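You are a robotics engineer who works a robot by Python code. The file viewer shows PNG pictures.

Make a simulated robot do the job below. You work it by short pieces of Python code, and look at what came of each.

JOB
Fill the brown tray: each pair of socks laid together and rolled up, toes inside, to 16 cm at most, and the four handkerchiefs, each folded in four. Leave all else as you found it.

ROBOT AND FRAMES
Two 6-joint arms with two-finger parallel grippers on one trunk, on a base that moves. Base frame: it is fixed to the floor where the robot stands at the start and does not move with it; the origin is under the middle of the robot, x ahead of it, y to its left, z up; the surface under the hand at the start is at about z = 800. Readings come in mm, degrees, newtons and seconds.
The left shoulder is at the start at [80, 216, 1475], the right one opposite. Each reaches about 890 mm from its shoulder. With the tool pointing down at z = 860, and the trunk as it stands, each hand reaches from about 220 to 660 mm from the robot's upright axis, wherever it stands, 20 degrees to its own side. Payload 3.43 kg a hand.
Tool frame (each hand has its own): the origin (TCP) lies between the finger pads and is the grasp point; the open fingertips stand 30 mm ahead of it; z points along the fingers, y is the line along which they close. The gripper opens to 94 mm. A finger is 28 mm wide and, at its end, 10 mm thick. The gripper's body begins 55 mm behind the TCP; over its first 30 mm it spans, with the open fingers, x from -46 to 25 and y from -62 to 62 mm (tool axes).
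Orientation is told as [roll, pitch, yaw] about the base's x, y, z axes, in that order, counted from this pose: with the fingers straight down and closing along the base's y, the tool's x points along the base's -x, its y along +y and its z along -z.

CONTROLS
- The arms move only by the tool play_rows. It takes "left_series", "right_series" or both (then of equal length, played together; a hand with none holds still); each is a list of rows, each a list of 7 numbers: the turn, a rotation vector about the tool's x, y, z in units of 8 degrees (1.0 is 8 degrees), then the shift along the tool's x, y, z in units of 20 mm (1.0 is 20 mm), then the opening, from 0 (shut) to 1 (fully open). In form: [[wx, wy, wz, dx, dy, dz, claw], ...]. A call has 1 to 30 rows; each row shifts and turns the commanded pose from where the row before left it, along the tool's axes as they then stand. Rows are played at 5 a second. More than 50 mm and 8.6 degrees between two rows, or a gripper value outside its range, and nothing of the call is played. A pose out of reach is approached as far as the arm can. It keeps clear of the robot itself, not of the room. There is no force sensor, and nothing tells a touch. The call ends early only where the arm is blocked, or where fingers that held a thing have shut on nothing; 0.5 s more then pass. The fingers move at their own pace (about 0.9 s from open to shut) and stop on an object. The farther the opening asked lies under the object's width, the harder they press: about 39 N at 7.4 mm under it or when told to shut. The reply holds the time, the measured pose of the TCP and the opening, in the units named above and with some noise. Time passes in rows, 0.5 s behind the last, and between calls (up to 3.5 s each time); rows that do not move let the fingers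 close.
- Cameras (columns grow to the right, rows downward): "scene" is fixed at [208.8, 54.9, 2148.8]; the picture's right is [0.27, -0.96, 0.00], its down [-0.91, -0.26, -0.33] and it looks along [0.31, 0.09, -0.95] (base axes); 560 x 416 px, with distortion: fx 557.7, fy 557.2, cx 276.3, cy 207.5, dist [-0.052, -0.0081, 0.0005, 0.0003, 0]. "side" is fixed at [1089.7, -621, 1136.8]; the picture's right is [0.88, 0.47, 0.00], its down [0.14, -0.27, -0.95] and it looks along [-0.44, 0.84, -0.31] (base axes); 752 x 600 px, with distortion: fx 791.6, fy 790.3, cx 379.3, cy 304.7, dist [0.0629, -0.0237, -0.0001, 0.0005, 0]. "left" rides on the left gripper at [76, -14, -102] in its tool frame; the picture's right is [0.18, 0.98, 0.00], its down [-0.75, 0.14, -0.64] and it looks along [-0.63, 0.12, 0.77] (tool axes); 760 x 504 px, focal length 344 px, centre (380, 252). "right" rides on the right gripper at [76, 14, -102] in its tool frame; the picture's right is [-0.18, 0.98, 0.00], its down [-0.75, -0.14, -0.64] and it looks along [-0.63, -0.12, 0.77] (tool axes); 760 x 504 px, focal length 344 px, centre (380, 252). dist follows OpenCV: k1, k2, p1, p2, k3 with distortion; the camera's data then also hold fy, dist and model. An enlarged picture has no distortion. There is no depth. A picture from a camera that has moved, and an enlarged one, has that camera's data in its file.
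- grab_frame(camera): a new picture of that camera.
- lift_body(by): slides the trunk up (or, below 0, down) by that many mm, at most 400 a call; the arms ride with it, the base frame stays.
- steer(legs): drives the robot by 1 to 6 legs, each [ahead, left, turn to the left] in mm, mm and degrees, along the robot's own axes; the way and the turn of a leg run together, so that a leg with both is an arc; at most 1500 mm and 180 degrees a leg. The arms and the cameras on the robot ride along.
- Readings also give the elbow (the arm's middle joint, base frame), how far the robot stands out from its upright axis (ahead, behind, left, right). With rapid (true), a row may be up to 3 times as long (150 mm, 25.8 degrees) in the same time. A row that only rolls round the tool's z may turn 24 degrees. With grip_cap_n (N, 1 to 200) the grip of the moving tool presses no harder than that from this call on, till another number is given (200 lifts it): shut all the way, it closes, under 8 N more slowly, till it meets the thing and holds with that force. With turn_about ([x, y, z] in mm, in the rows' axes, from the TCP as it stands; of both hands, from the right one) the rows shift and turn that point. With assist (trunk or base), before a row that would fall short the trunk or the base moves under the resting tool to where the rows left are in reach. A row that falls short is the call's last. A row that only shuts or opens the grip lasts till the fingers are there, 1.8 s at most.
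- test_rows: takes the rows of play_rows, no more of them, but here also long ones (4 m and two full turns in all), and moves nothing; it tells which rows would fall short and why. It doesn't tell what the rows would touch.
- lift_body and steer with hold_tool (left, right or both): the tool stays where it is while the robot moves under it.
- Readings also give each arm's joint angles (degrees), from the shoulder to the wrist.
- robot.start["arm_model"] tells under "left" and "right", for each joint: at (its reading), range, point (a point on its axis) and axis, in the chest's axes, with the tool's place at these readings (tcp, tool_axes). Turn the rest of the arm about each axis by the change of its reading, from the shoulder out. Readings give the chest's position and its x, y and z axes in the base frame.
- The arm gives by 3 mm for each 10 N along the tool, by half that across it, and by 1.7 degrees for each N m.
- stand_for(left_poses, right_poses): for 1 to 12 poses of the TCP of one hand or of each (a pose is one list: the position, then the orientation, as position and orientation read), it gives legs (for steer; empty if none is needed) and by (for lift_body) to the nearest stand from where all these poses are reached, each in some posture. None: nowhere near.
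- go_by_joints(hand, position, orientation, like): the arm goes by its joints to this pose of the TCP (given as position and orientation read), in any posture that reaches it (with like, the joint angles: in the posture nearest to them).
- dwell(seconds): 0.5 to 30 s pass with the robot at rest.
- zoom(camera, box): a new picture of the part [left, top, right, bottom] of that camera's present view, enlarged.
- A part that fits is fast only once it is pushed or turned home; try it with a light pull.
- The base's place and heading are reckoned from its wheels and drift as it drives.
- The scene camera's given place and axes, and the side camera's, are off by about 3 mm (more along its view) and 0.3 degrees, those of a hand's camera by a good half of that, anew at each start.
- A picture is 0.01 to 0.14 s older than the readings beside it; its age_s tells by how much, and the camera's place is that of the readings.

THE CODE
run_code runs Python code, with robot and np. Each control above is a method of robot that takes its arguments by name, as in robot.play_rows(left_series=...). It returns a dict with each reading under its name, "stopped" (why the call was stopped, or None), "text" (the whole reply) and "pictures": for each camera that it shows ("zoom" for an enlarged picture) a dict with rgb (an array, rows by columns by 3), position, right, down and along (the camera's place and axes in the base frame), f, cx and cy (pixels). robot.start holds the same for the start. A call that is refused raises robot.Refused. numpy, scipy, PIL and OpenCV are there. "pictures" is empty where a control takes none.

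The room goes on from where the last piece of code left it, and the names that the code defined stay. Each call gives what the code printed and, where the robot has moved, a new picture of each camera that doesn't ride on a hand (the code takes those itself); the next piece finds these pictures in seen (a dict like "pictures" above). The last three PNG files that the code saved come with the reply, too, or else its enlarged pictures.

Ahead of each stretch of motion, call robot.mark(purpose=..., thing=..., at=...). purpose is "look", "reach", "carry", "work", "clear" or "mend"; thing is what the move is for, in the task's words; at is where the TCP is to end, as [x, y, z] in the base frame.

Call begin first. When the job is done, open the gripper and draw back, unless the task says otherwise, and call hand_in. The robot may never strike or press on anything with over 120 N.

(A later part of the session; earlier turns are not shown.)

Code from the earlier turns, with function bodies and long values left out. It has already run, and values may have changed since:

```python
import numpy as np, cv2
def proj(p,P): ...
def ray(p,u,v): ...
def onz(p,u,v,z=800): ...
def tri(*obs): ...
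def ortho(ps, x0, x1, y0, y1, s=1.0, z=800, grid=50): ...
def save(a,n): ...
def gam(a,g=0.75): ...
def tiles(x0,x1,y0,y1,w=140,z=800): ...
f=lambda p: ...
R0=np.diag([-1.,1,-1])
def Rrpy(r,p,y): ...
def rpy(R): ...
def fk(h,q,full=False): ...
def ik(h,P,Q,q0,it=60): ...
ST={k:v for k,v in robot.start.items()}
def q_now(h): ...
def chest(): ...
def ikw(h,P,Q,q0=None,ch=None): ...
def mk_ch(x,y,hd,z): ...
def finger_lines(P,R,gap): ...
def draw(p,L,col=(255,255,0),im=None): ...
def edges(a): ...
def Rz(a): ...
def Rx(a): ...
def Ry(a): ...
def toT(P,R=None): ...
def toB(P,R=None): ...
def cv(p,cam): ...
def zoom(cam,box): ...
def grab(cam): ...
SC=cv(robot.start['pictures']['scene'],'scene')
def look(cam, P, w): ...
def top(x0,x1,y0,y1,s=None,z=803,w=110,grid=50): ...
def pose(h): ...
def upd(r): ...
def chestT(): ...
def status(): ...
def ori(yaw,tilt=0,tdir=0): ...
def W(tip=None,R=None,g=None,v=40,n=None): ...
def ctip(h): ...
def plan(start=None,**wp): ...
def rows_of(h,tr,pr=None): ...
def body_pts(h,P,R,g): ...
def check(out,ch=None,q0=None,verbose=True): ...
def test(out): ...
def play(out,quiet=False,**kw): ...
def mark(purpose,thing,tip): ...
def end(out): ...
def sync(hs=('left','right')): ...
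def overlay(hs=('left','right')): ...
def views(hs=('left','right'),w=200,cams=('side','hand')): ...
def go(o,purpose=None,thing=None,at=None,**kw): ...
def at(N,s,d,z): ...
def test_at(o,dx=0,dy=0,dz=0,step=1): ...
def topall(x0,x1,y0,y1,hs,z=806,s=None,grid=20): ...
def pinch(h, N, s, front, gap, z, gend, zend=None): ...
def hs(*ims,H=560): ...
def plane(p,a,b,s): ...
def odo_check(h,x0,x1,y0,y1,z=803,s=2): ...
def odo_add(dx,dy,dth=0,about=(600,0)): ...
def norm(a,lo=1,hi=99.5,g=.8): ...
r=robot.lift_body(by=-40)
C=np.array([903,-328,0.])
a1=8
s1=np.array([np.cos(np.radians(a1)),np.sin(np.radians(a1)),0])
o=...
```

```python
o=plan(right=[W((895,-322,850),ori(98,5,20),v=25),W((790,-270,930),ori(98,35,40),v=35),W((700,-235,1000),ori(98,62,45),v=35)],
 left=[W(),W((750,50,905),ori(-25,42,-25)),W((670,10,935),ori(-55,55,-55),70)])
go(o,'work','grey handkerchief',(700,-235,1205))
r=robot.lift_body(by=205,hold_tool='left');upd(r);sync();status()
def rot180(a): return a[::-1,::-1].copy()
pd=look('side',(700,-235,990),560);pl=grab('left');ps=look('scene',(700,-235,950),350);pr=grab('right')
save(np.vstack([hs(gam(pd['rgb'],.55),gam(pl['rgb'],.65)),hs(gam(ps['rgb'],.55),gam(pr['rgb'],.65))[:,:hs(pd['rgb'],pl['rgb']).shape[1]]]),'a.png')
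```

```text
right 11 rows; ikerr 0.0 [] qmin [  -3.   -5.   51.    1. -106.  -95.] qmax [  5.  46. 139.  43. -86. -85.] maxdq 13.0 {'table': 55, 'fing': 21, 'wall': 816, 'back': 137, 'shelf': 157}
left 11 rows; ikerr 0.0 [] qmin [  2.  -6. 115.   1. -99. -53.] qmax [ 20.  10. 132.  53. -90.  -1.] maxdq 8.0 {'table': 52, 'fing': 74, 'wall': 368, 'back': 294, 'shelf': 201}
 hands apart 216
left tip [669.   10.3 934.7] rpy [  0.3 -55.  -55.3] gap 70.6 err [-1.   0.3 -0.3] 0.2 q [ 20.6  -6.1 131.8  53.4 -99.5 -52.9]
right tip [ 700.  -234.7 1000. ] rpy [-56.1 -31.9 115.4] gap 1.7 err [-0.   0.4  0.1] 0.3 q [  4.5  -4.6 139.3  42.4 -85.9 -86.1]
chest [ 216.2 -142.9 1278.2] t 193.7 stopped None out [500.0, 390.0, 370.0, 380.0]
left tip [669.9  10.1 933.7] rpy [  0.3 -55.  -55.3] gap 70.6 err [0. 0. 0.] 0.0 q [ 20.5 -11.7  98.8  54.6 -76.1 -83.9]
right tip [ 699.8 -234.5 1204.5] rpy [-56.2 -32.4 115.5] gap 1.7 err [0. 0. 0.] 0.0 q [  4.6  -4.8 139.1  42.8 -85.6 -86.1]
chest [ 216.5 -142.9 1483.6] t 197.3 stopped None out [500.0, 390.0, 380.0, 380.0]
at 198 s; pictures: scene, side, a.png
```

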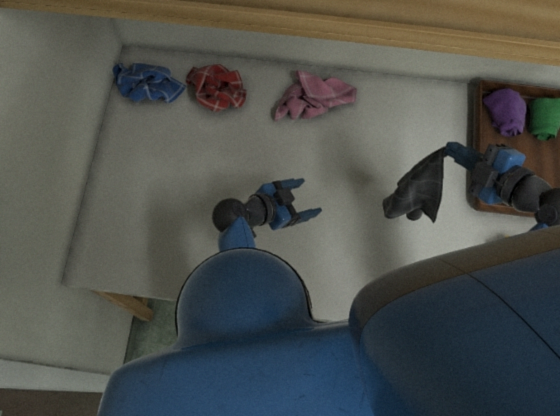

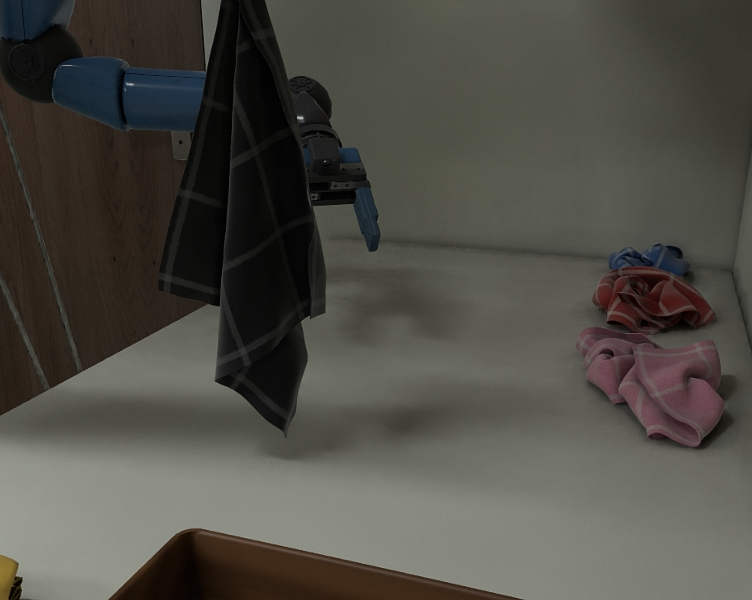

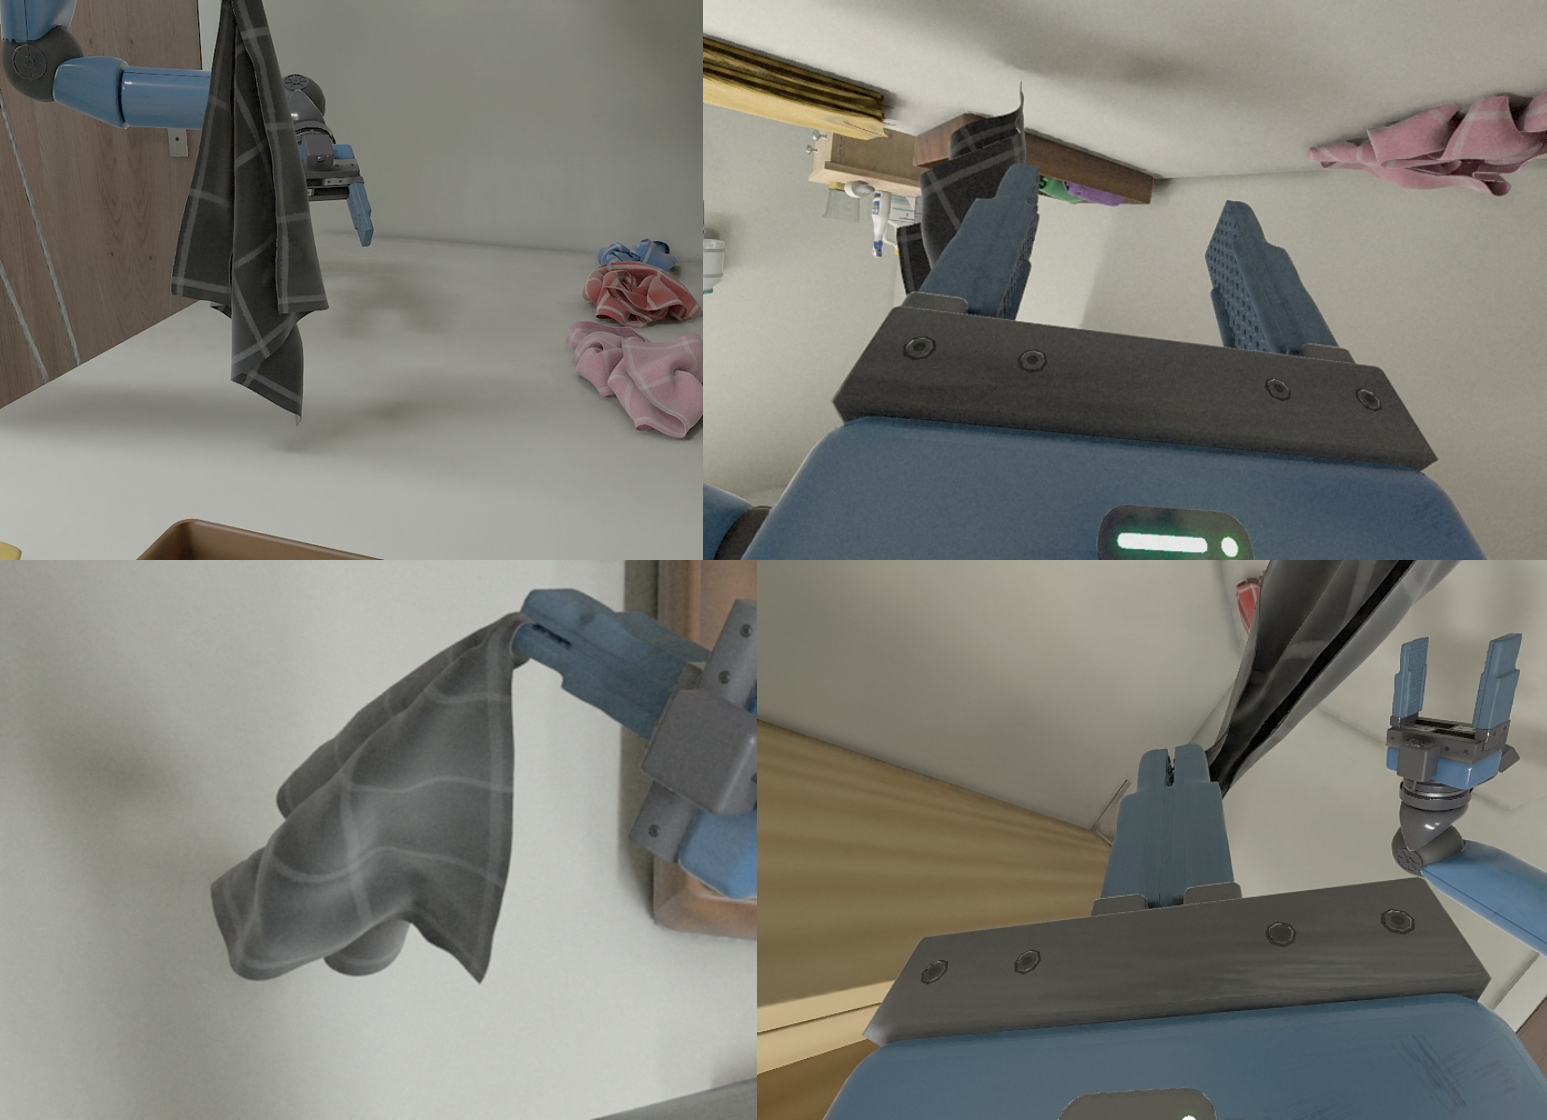

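```python
pd=look('side',(690,-235,950),300);ps=look('scene',(690,-235,950),280);pl=zoom('left',[120,40,420,340])
save(hs(gam(pd['rgb'],.5),gam(ps['rgb'],.55),H=600),'a.png');save(gam(pl['rgb'],.6),'b.png')
k=504/560
n1,d1=plane(pr,(0,392),(130,365),1) if 0 else plane(pr,(0*k,(1000-560)*k),(125*k,(975-560)*k),1)
n2,d2=plane(SC,(0,8),(560,66),1)
for y in(-300,0,300): print(np.linalg.solve(np.array([n1,n2,[0,1,0]]),[d1,d2,y]))
print(ST['clock'])
```

```text
[ 777.73 -300.   1380.31]
[ 781.5     0.   1374.13]
[ 785.27  300.   1367.95]
197.3
at 200 s; pictures: a.png, b.png
```

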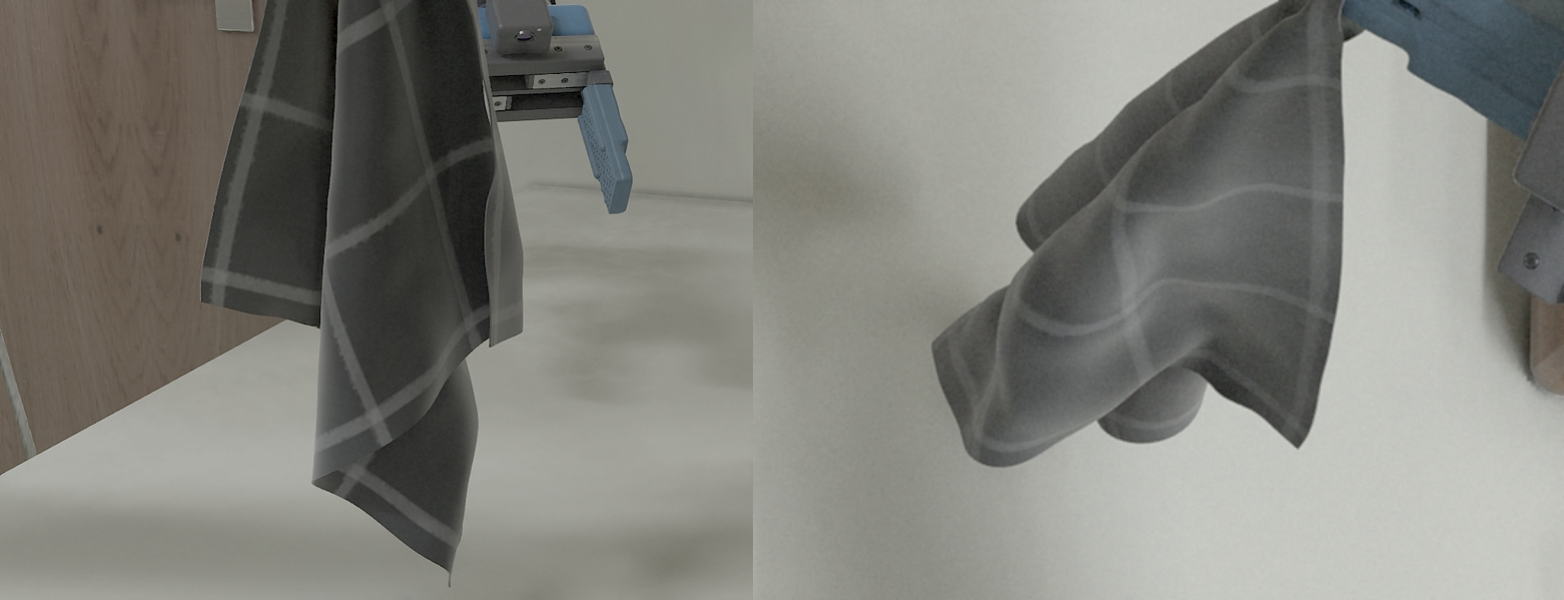

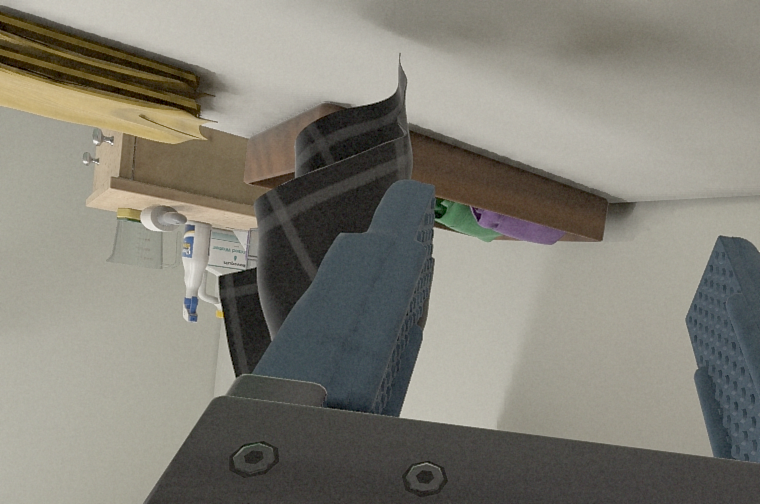

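```python
ks=414/600
print('B',tri((pd,202,302),(pl,218,274)))
print('B+scene',tri((pd,202,302),(ps,545*ks,448*ks)))
print('D+scene',tri((pd,490,346),(ps,545*ks,448*ks)))
print('C',tri((pd,450,587),(pl,400,55)))
print('B edge dirs',tri((pd,245,95),(ps,(1340-753)*ks,325*ks)))
```

```text
B (array([ 644.09, -284.22,  957.78]), [np.float64(1.0550944008810046), np.float64(1.0550944008809715)])
B+scene (array([ 641.26, -282.44,  957.72]), [np.float64(0.7899565887181512), np.float64(0.7899565887182595)])
D+scene (array([ 699.12, -268.51,  929.67]), [np.float64(51.969268135760146), np.float64(51.96926813576003)])
C (array([ 709.8 , -213.15,  815.58]), [np.float64(1.9254559018926567), np.float64(1.9254559018923207)])
B edge dirs (array([ 658.83, -273.44, 1035.87]), [np.float64(2.722166421908805), np.float64(2.7221664219087427)])
at 200 s; pictures: none, as the robot has not moved
```

```python
P,R=pose('right');tip=P+30*R[:,2]
a=look('scene',tip-[0,0,15],100);b=zoom('right',[330,0,620,260]);c=look('side',(660,-270,1000),160)
save(hs(gam(a['rgb'],.5),gam(b['rgb'],.55),H=560),'a.png')
save(gam(ortho(ps,580,800,-340,-150,4,z=952,grid=20),.55),'b.png')
```

```text
at 200 s; pictures: a.png, b.png
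```

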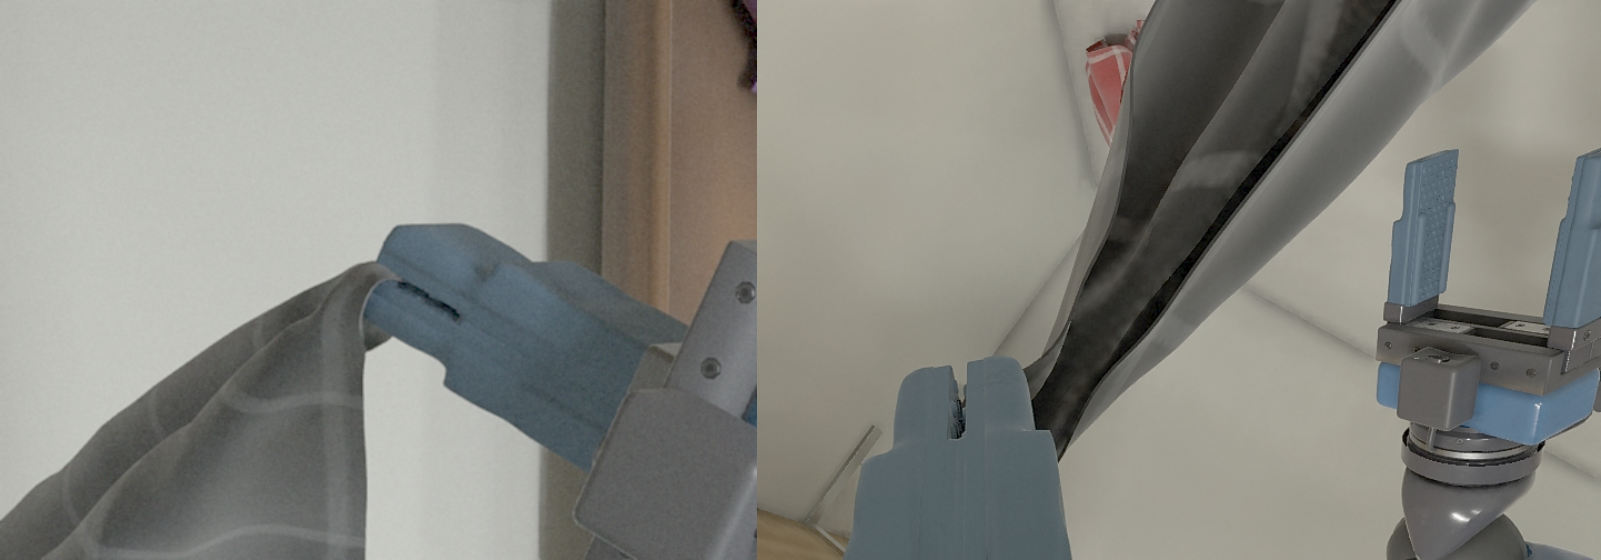

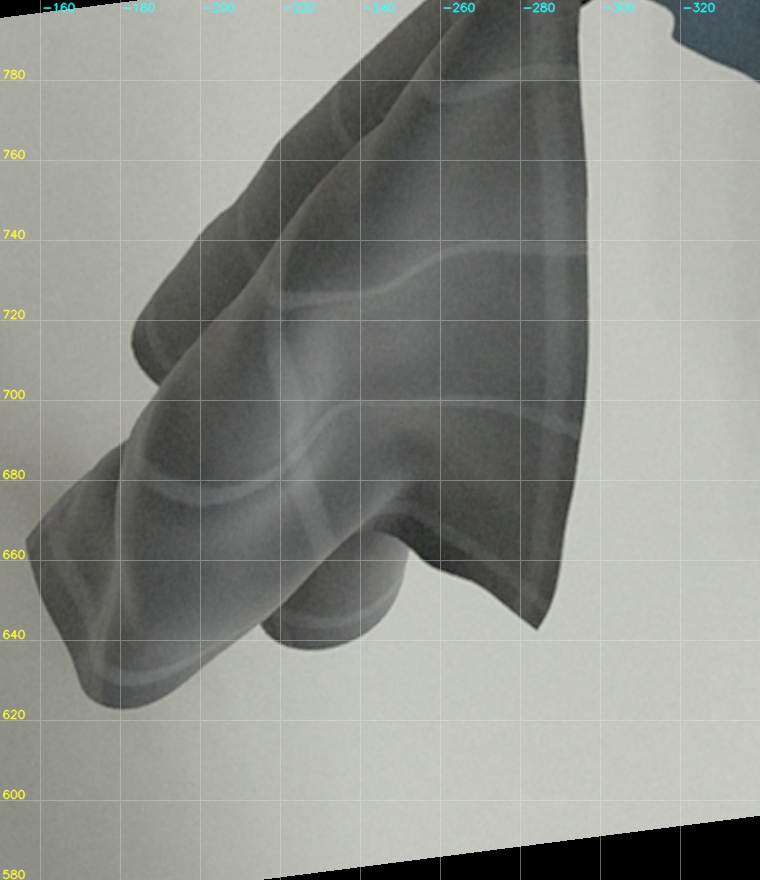

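```python
o=plan(right=[W((745,-180,1205),Rz(-17)@ori(98,62,45),v=14),W((765,-110,1205),Rz(-35)@ori(98,62,45),v=14)],
 left=[W((605,-30,955),ori(-25,62,-25),60),W((620,-118,990),ori(2,70,2),50)])
go(o,'reach','grey handkerchief',(705,-115,968))
r=robot.dwell(seconds=1.5);upd(r)
def trio(P,w=300,h='left'):
    pd=look('side',P,w);ps=look('scene',P,w);pl=zoom(h,[150,0,610,305])
    ims=[gam(p['rgb'],.55) for p in(pd,ps,pl)]
    canvas=np.zeros((1104,1520,3),np.uint8)
    canvas[:ims[0].shape[0],:752]=ims[0];canvas[:ims[1].shape[0],760:1320]=ims[1];canvas[600:,:760]=ims[2]
    return pd,ps,pl,canvas
pd,ps,pl,c=trio((700,-115,965));save(c,'a.png')
```

```text
right 11 rows; ikerr 0.0 [] qmin [-39.  -4. 125. -26. -82. -82.] qmax [  1.   7. 139.  38. -72. -31.] maxdq 7.0 {'table': 257, 'fing': 391, 'wall': 643, 'back': 336, 'shelf': 21}
left 11 rows; ikerr 0.0 [] qmin [-62. -36. 103. -70. -70. -82.] qmax [ 20. -17. 114.  57. -16.  85.] maxdq 68.0 {'table': 118, 'fing': 126, 'wall': 335, 'back': 418, 'shelf': 276}
 hands apart 75
NOT PLAYED: left hand would fall short: row 7, 8, 9 (row 7: the arm can't take that pose from this posture; short by 12.0 mm and 4.0 degrees; another posture of the arm reaches the last pose; with assist the robot looks for a place from which the rows are in reach)
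Traceback (most recent call last):
  File "code66", line 4, in <module>
    go(o,'reach','grey handkerchief',(705,-115,968))
    ~~^^^^^^^^^^^^^^^^^^^^^^^^^^^^^^^^^^^^^^^^^^^^^^
  File "code13", line 7, in go
    print('NOT PLAYED:',r['text'][:900]);raise RuntimeError('test')
                                         ^^^^^^^^^^^^^^^^^^^^^^^^^^
RuntimeError: test
at 200 s; pictures: scene, side
```

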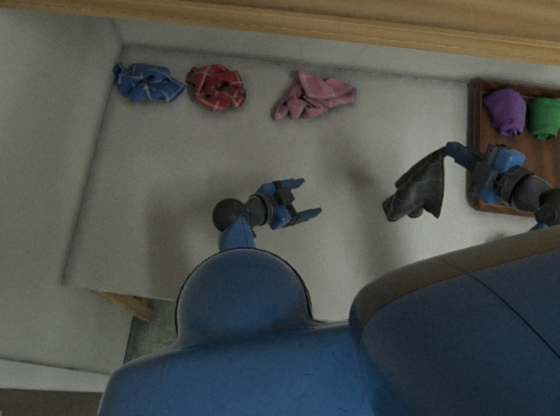

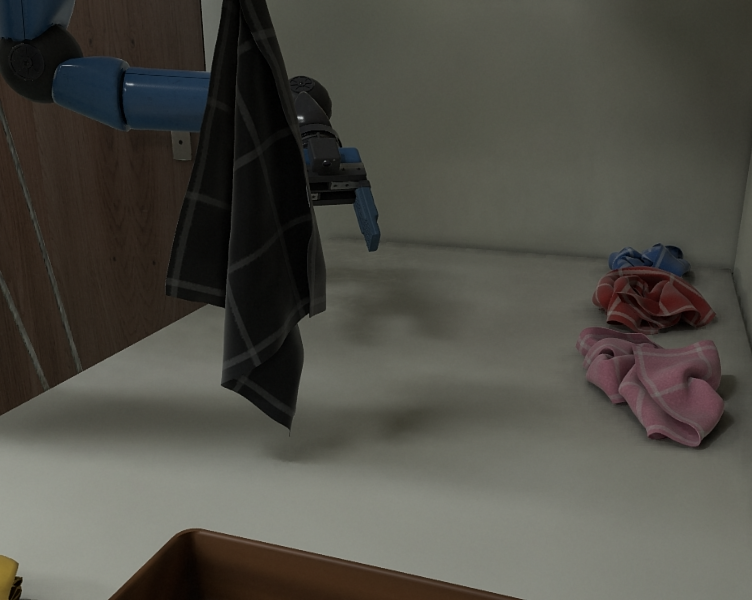

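```python
import inspect
_src=None
def check(out,ch=None,q0=None,verbose=True):
    c,A=ch or chestT();res={};allp={}
    for h,tr in out.items():
        q=q_now(h) if q0 is None else q0[h];qs=[];es=[];m=dict(table=1e9,fing=1e9,wall=1e9,back=1e9,shelf=1e9,tray=1e9);allp[h]=[]
        for P,R,g in tr:
            q,e=ik(h,A.T@(P-c),A.T@R,q);qs.append(q);es.append(e)
            _,_,pts=fk(h,q,True);el=c+A@pts[2][0];wr=c+A@pts[4][0];B=body_pts(h,P,R,g)
            sp=[(el,65),(wr,56),((el+wr)/2,55),(wr+70*R[:,2],42)]+[(b,0) for b in B[8:]]
            allp[h].append(sp+[(b,0) for b in B[:8]])
            m['fing']=min(m['fing'],B[:8,2].min()-800)
            for p,r in allp[h][-1]:
                m['wall']=min(m['wall'],592-p[1]-r);m['back']=min(m['back'],1108-p[0]-r)
                m['shelf']=min(m['shelf'],np.hypot(max(0,775-p[0]),max(0,1370-p[2]))-r)
                dx=abs(p[0]-908)-183;dy=abs(p[1]+551)-134;dh=abs(max(dx,dy)) if max(dx,dy)<0 else np.hypot(max(dx,0),max(dy,0))
                m['tray']=min(m['tray'],np.hypot(max(0,dh-8),max(0,p[2]-850))-r)
            for p,r in sp:
                if p[0]+r>400:m['table']=min(m['table'],p[2]-r-800)
        qs=np.array(qs);res[h]=qs[-1]
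        if verbose: print(h,len(tr),'rows; ikerr',round(max(es),1),[i for i,e in enumerate(es) if e>1.5],'qmin',qs.min(0).round(),'qmax',qs.max(0).round(),'maxdq',np.abs(np.diff(np.vstack([qs[:1],qs]),axis=0)).max().round(),{k:int(v) for k,v in m.items() if v<100})
    if len(out)==2 and verbose:
        print(' hands apart',int(min(min(np.linalg.norm(p-p2)-r-r2 for p,r in a for p2,r2 in b) for a,b in zip(allp['left'],allp['right']))))
    return res
o=plan(right=[W((765,-190,1205),Rz(-19)@ori(98,62,45),v=14),W((795,-130,1205),Rz(-38)@ori(98,62,45),v=14)],
 left=[W((645,-45,970),ori(-30,54,-30),60),W((665,-128,1005),ori(-5,54,-5),50)])
check(o);test(o)
```

```text
right 11 rows; ikerr 0.0 [] qmin [-35.  -4. 122. -25. -83. -83.] qmax [  1.   9. 138.  38. -72. -32.] maxdq 7.0 {'shelf': 59}
left 11 rows; ikerr 0.0 [] qmin [-46. -28. 103. -38. -72. -80.] qmax [ 19. -15. 119.  54. -38.  48.] maxdq 23.0 {}
 hands apart 32
TEST: every row is in reach
at 200 s; pictures: scene, side
```

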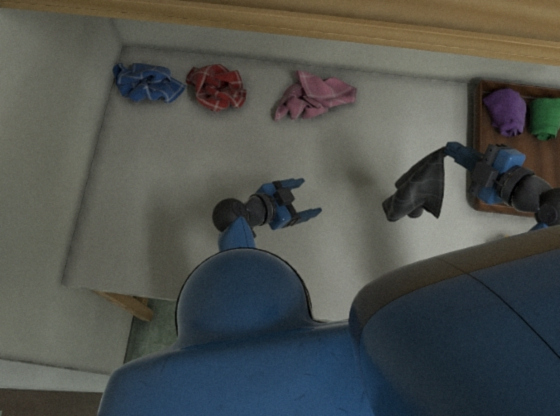

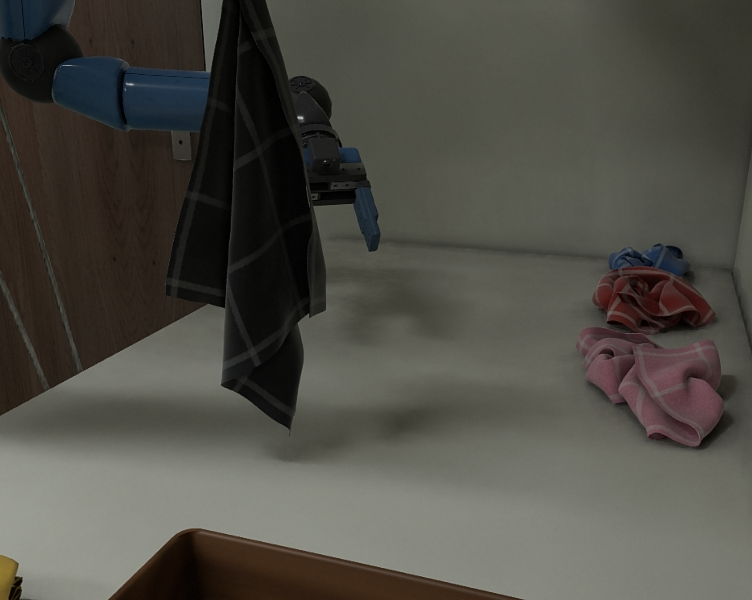

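```python
go(o,'reach','grey handkerchief',(735,-130,968))
def trio(P,w=300,h='left'):
    pd=look('side',P,w);ps=look('scene',P,w);pl=zoom(h,[150,0,610,305])
    ims=[gam(p['rgb'],.55) for p in(pd,ps,pl)]
    canvas=np.zeros((1104,1520,3),np.uint8)
    canvas[:ims[0].shape[0],:752]=ims[0];canvas[:ims[1].shape[0],760:1320]=ims[1];canvas[600:,:760]=ims[2]
    return pd,ps,pl,canvas
```

```text
right 11 rows; ikerr 0.0 [] qmin [-35.  -4. 122. -25. -83. -83.] qmax [  1.   9. 138.  38. -72. -32.] maxdq 7.0 {'shelf': 59}
left 11 rows; ikerr 0.0 [] qmin [-46. -28. 103. -38. -72. -80.] qmax [ 19. -15. 119.  54. -38.  48.] maxdq 23.0 {}
 hands apart 32
left tip [ 665.  -128.  1006.3] rpy [  0.1 -53.8  -5.1] gap 51.5 err [0.  0.  1.4] 0.2 q [-45.5 -15.8 116.1 -37.4 -60.3  47.7]
right tip [ 794.7 -130.3 1206.2] rpy [-56.8 -32.1  77.7] gap 1.7 err [-0.4 -0.3  1. ] 0.4 q [-35.2   9.3 122.3 -25.6 -73.9 -31.7]
chest [ 216.3 -142.9 1483.5] t 202.3 stopped None out [590.0, 390.0, 370.0, 380.0]
at 202 s; pictures: scene, side
```

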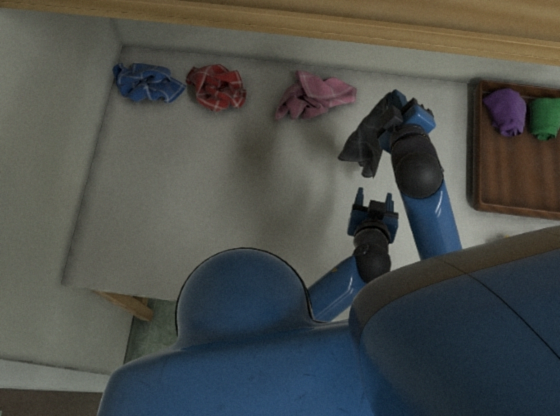

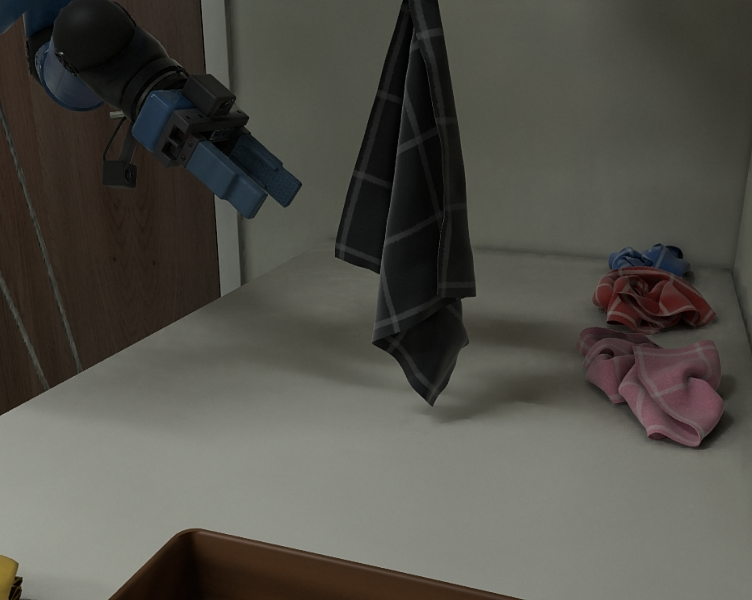

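```python
pd,ps,pl,c=trio((730,-130,965));save(c,'a.png')
```

```text
at 204 s; pictures: a.png
```

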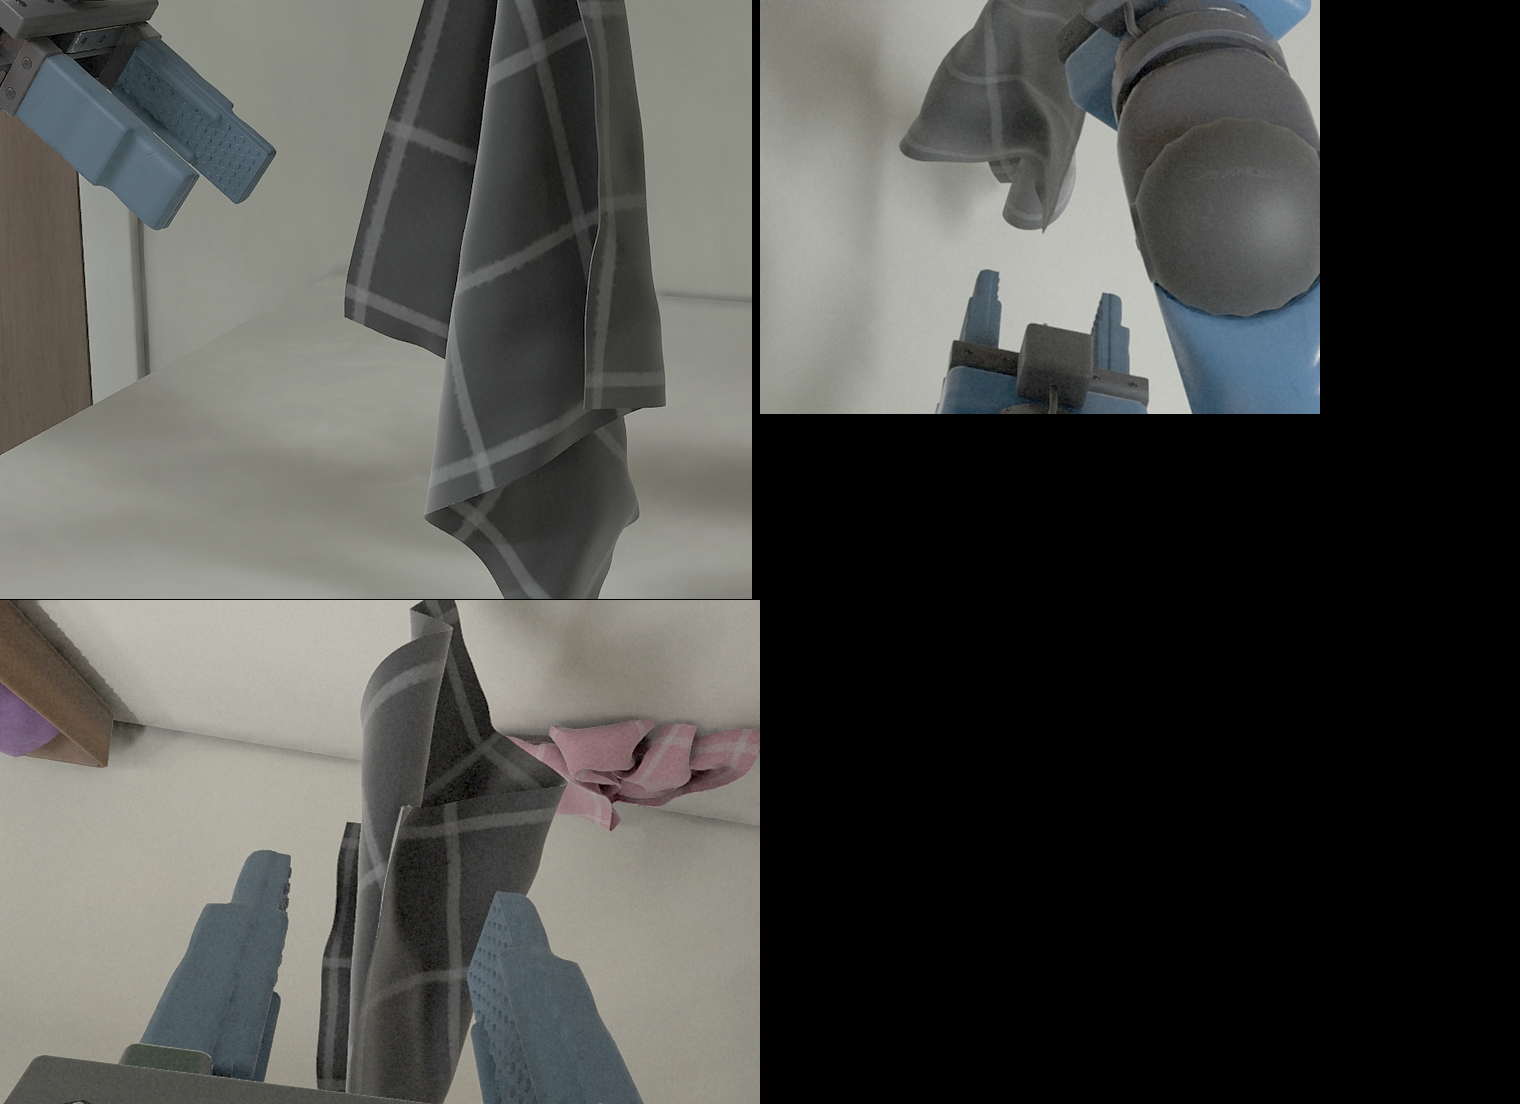

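```python
B,e=tri((pd,345,317),(ps,284,233),(pl,402,208));print(B,e,tri((pd,345,317),(pl,402,208)))
print(tri((pd,445,357),(pl,420,207)),tri((pd,386,125),(pl,366,400)))
```

```text
[ 718.32 -129.9   958.85] [np.float64(2.5894341056120616), np.float64(3.343610722852153), np.float64(4.230518881748917)] (array([ 716.12, -126.69,  958.2 ]), [np.float64(2.429374229785866), np.float64(2.4293742297858314)])
(array([ 756.49, -118.89,  943.66]), [np.float64(3.0444109337849894), np.float64(3.044410933784927)]) (array([ 734.31, -128.12, 1032.17]), [np.float64(2.270478041645723), np.float64(2.270478041645727)])
at 204 s; pictures: none, as the robot has not moved
```

```python
o=plan(left=[W((705,-125,983),ori(2,56,2),40,v=20),W((740,-122,958),v=14),W(g=0,n=1)]);go(o,'reach','grey handkerchief')
save(views(['left'],w=200),'a.png')
```

```text
left 7 rows; ikerr 0.0 [] qmin [-44. -13.  97. -44. -59.  51.] qmax [-39.  -6. 112. -40. -52.  57.] maxdq 4.0 {}
left tip [ 740.4 -121.2  959. ] rpy [ -0.1 -55.7   2.3] gap 1.7 err [0.5 0.8 1.1] 0.4 q [-38.5  -5.7  97.4 -43.  -52.7  55.7]
right tip [ 795.1 -130.6 1206. ] rpy [-56.8 -32.1  77.7] gap 1.7 err [-0.  -0.5  0.8] 0.4 q [-35.1   9.3 122.4 -25.5 -73.9 -31.8]
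chest [ 216.7 -143.  1483.4] t 207.4 stopped None out [590.0, 390.0, 370.0, 380.0]
at 208 s; pictures: scene, side, a.png
```

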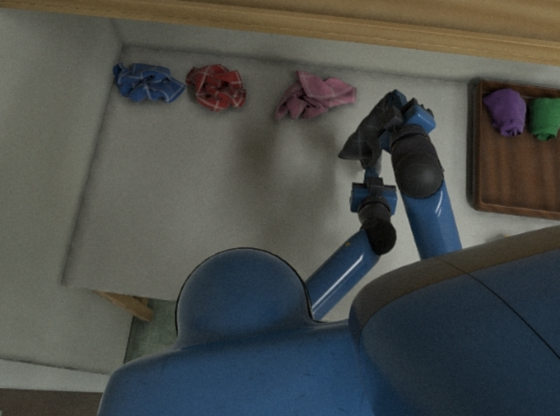

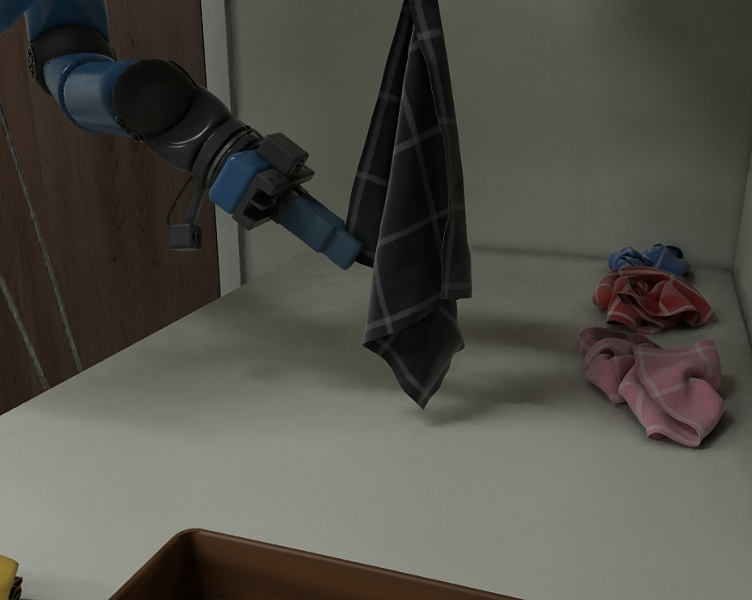

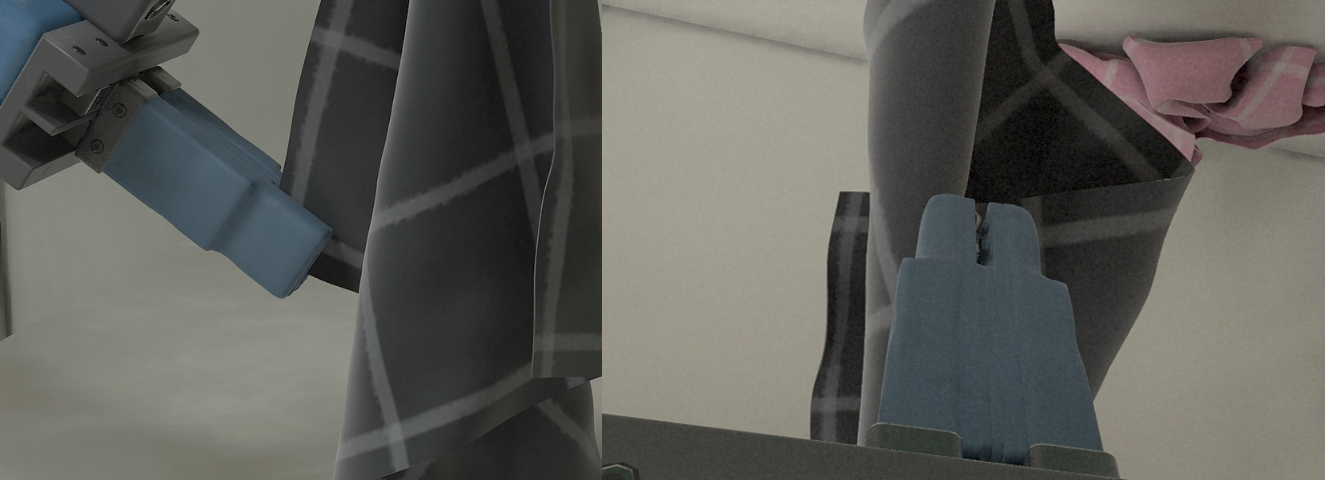

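```python
def hold(side,fwd,inw,yawoff=0):
    # closing line along x; fingers leaning inward by inw in the cloth's plane, then forward by fwd
    s=1 if side=='right' else -1
    return Rz(yawoff)@Ry(-fwd)@Rx(s*inw)@Rz(s*90)@R0
o=plan(left=[W((722,-50,1010),ori(-40,54,-12),v=25),W((695,-14,1110),hold('left',48,0),v=25)],
 right=[W((770,-190,1185),hold('right',56,24,-8),v=25),W((695,-266,1110),hold('right',48,28),v=25)])
go(o,'work','grey handkerchief')
```

```text
left 12 rows; ikerr 0.0 [] qmin [-35. -16. 102. -38. -78. -72.] qmax [-17.  -9. 137.  -8. -45.  43.] maxdq 16.0 {}
right 12 rows; ikerr 0.0 [] qmin [ -32.  -13.  125.  -20.  -76. -102.] qmax [  4.   7. 134.  32. -72. -41.] maxdq 9.0 {'shelf': 63}
 hands apart 90
left tip [ 695.7  -12.8 1110.5] rpy [ 47.8  -0.1 -89.8] gap 1.7 err [0.8 1.1 0.6] 0.3 q [-20.6 -12.9 136.8 -15.8 -78.6 -72.1]
right tip [ 695.7 -266.3 1110.7] rpy [-51.9 -18.  111.5] gap 1.7 err [ 0.5 -0.2  0.6] 0.5 q [   3.5  -13.4  133.4   31.8  -75.4 -101.9]
chest [ 216.8 -142.8 1483.4] t 211.3 stopped None out [490.0, 390.0, 370.0, 380.0]
at 211 s; pictures: scene, side
```

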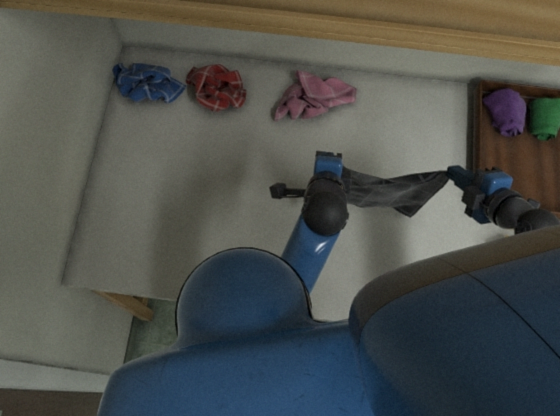

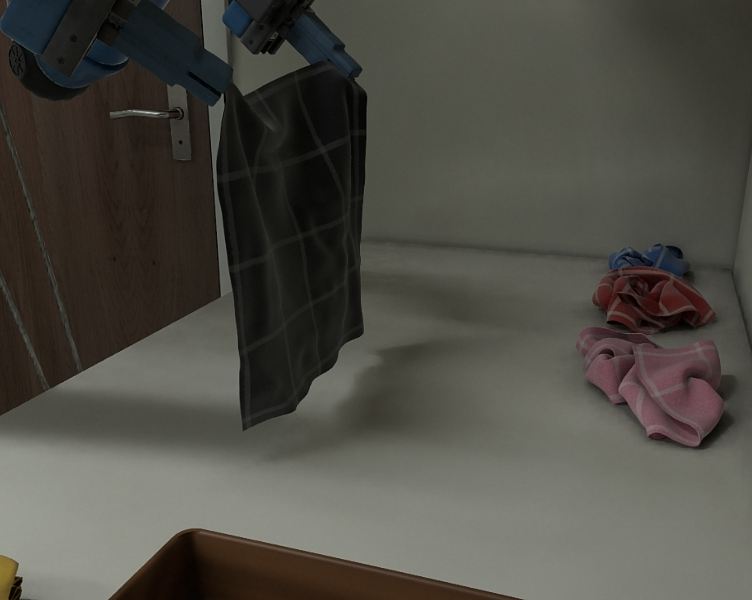

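```python
def front(p,x,y0,y1,z0,z1,s=2,grid=20):
    H=int((z1-z0)*s);W_=int((y1-y0)*s)
    Z,Y=np.meshgrid(z1-(np.arange(H)+.5)/s,y1-(np.arange(W_)+.5)/s,indexing='ij')
    uv,_=proj(p,np.stack([np.full_like(Z,x),Y,Z],-1));out=gam(cv2.remap(p['rgb'],uv[...,0].astype(np.float32),uv[...,1].astype(np.float32),cv2.INTER_CUBIC),.55);ov=out.copy()
    for z in np.arange(np.ceil(z0/grid)*grid,z1,grid): cv2.line(ov,(0,int((z1-z)*s)),(W_,int((z1-z)*s)),(255,255,255),1)
    for y in np.arange(np.ceil(y0/grid)*grid,y1,grid): cv2.line(ov,(int((y1-y)*s),0),(int((y1-y)*s),H),(255,255,255),1)
    out=cv2.addWeighted(out,.85,ov,.15,0)
    for z in np.arange(np.ceil(z0/grid)*grid,z1,grid): cv2.putText(out,str(int(z)),(2,int((z1-z)*s)-2),0,.35,(255,255,0),1,cv2.LINE_AA)
    for y in np.arange(np.ceil(y0/grid)*grid,y1,grid*2): cv2.putText(out,str(int(y)),(int((y1-y)*s)+2,11),0,.35,(0,255,255),1,cv2.LINE_AA)
    return out
pd=look('side',(700,-140,970),480);ps=look('scene',(700,-140,1000),400)
save(hs(gam(pd['rgb'],.55),gam(ps['rgb'],.55),H=600),'a.png')
save(hs(gam(grab('left')['rgb'],.6),gam(grab('right')['rgb'],.6),H=504),'b.png')
save(front(pd,702,-330,50,790,1150),'c.png')
```

```text
at 213 s; pictures: a.png, b.png, c.png
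```

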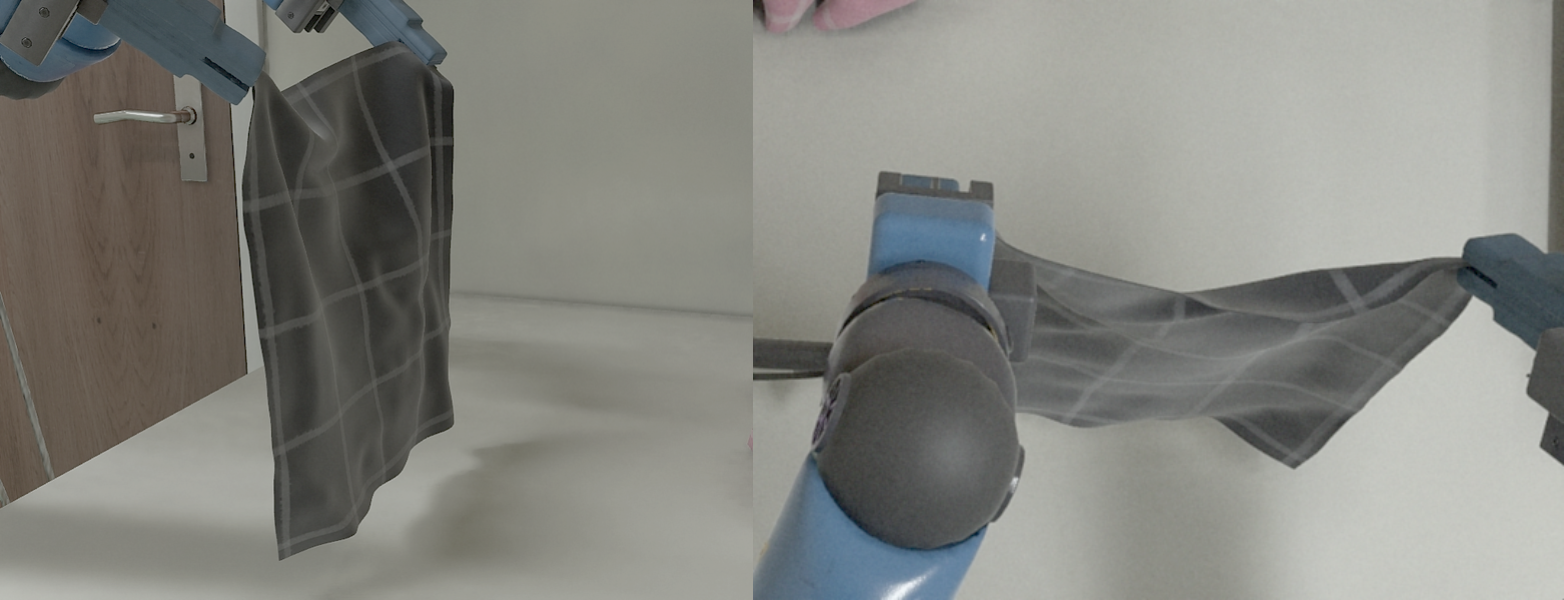

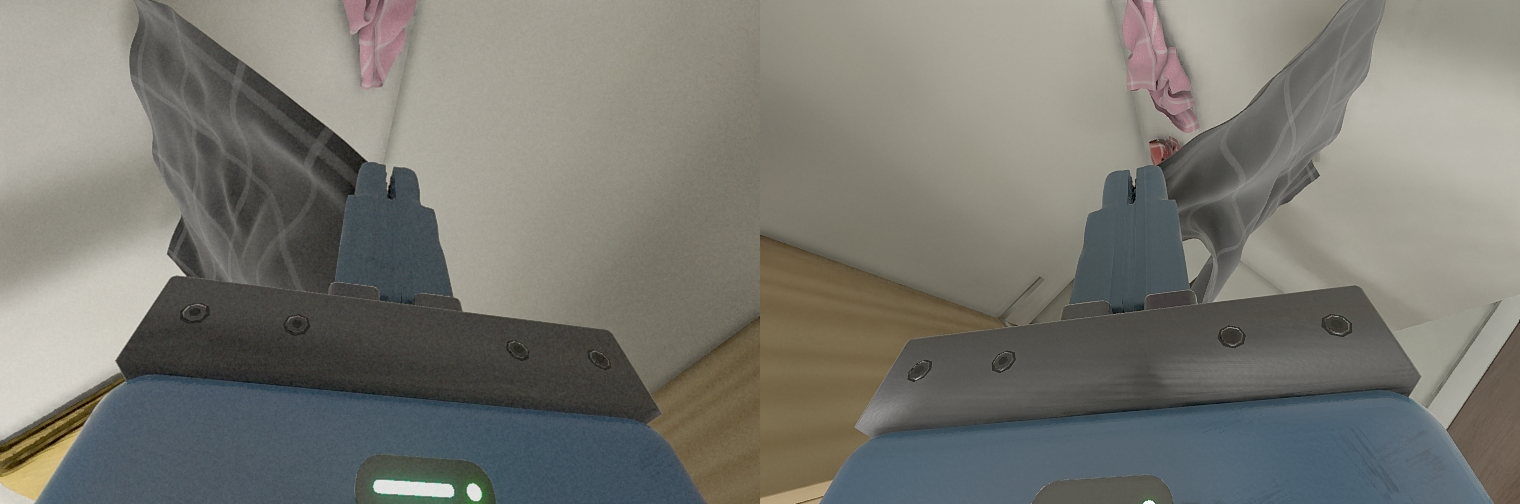

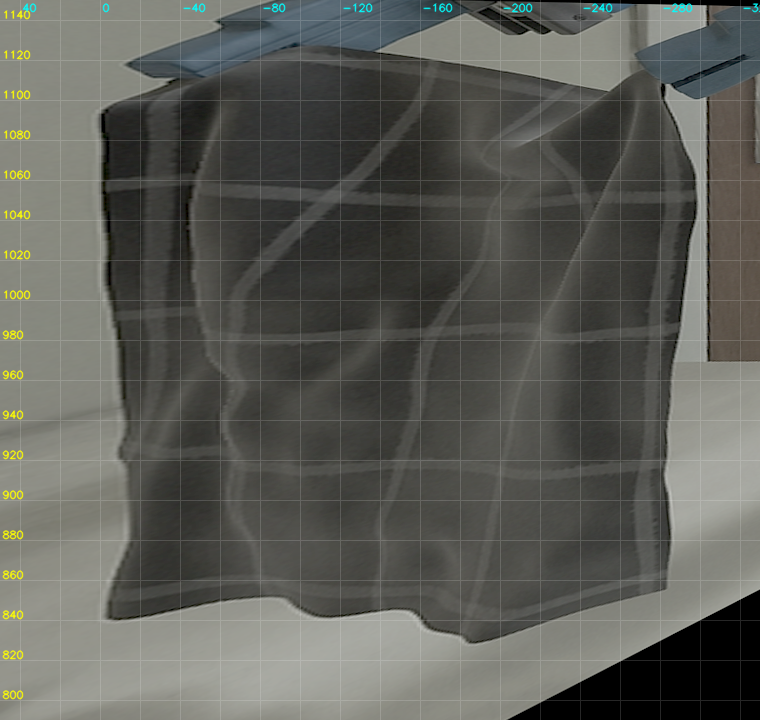

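```python
yl,yr=-11,-269
def both(pts,yl,yr,il=0,ir=28,**k):
    return plan(left=[W((x,yl,z),hold('left',f,il),v=v) for x,z,f,v in pts],right=[W((x,yr,z),hold('right',f,ir),v=v) for x,z,f,v in pts])
o=both([(645,1092,46,20),(660,1060,42,14),(740,990,35,24),(810,934,30,20)],yl,yr)
go(o,'work','grey handkerchief')
pd=look('side',(720,-140,860),420)
save(gam(pd['rgb'],.55),'a.png')
save(hs(top(580,880,-330,50,2,z=801,grid=20),gam(ortho(pd,580,880,-330,50,2,z=801,grid=20),.55),H=600),'b.png')
```

```text
left 15 rows; ikerr 0.0 [] qmin [-25. -21.  91. -18. -78. -77.] qmax [-12.   7. 141.  -6. -69. -68.] maxdq 5.0 {}
right 15 rows; ikerr 0.0 [] qmin [   2.  -22.   85.   31.  -76. -106.] qmax [   5.    9.  138.   33.  -68. -103.] maxdq 5.0 {}
 hands apart 208
left tip [809.8 -10.9 935. ] rpy [ 29.9   0.  -90.1] gap 1.7 err [-0.1  0.1  1. ] 0.1 q [-11.5   7.5  90.8  -6.3 -69.2 -77.5]
right tip [ 811.6 -269.9  935.6] rpy [-33.6 -23.8 105.1] gap 1.7 err [ 1.5 -0.9  1.6] 0.4 q [   2.5    9.    84.7   31.9  -68.2 -106. ]
chest [ 216.1 -142.9 1483.5] t 216.7 stopped None out [610.0, 390.0, 370.0, 380.0]
at 217 s; pictures: scene, side, a.png, b.png
```

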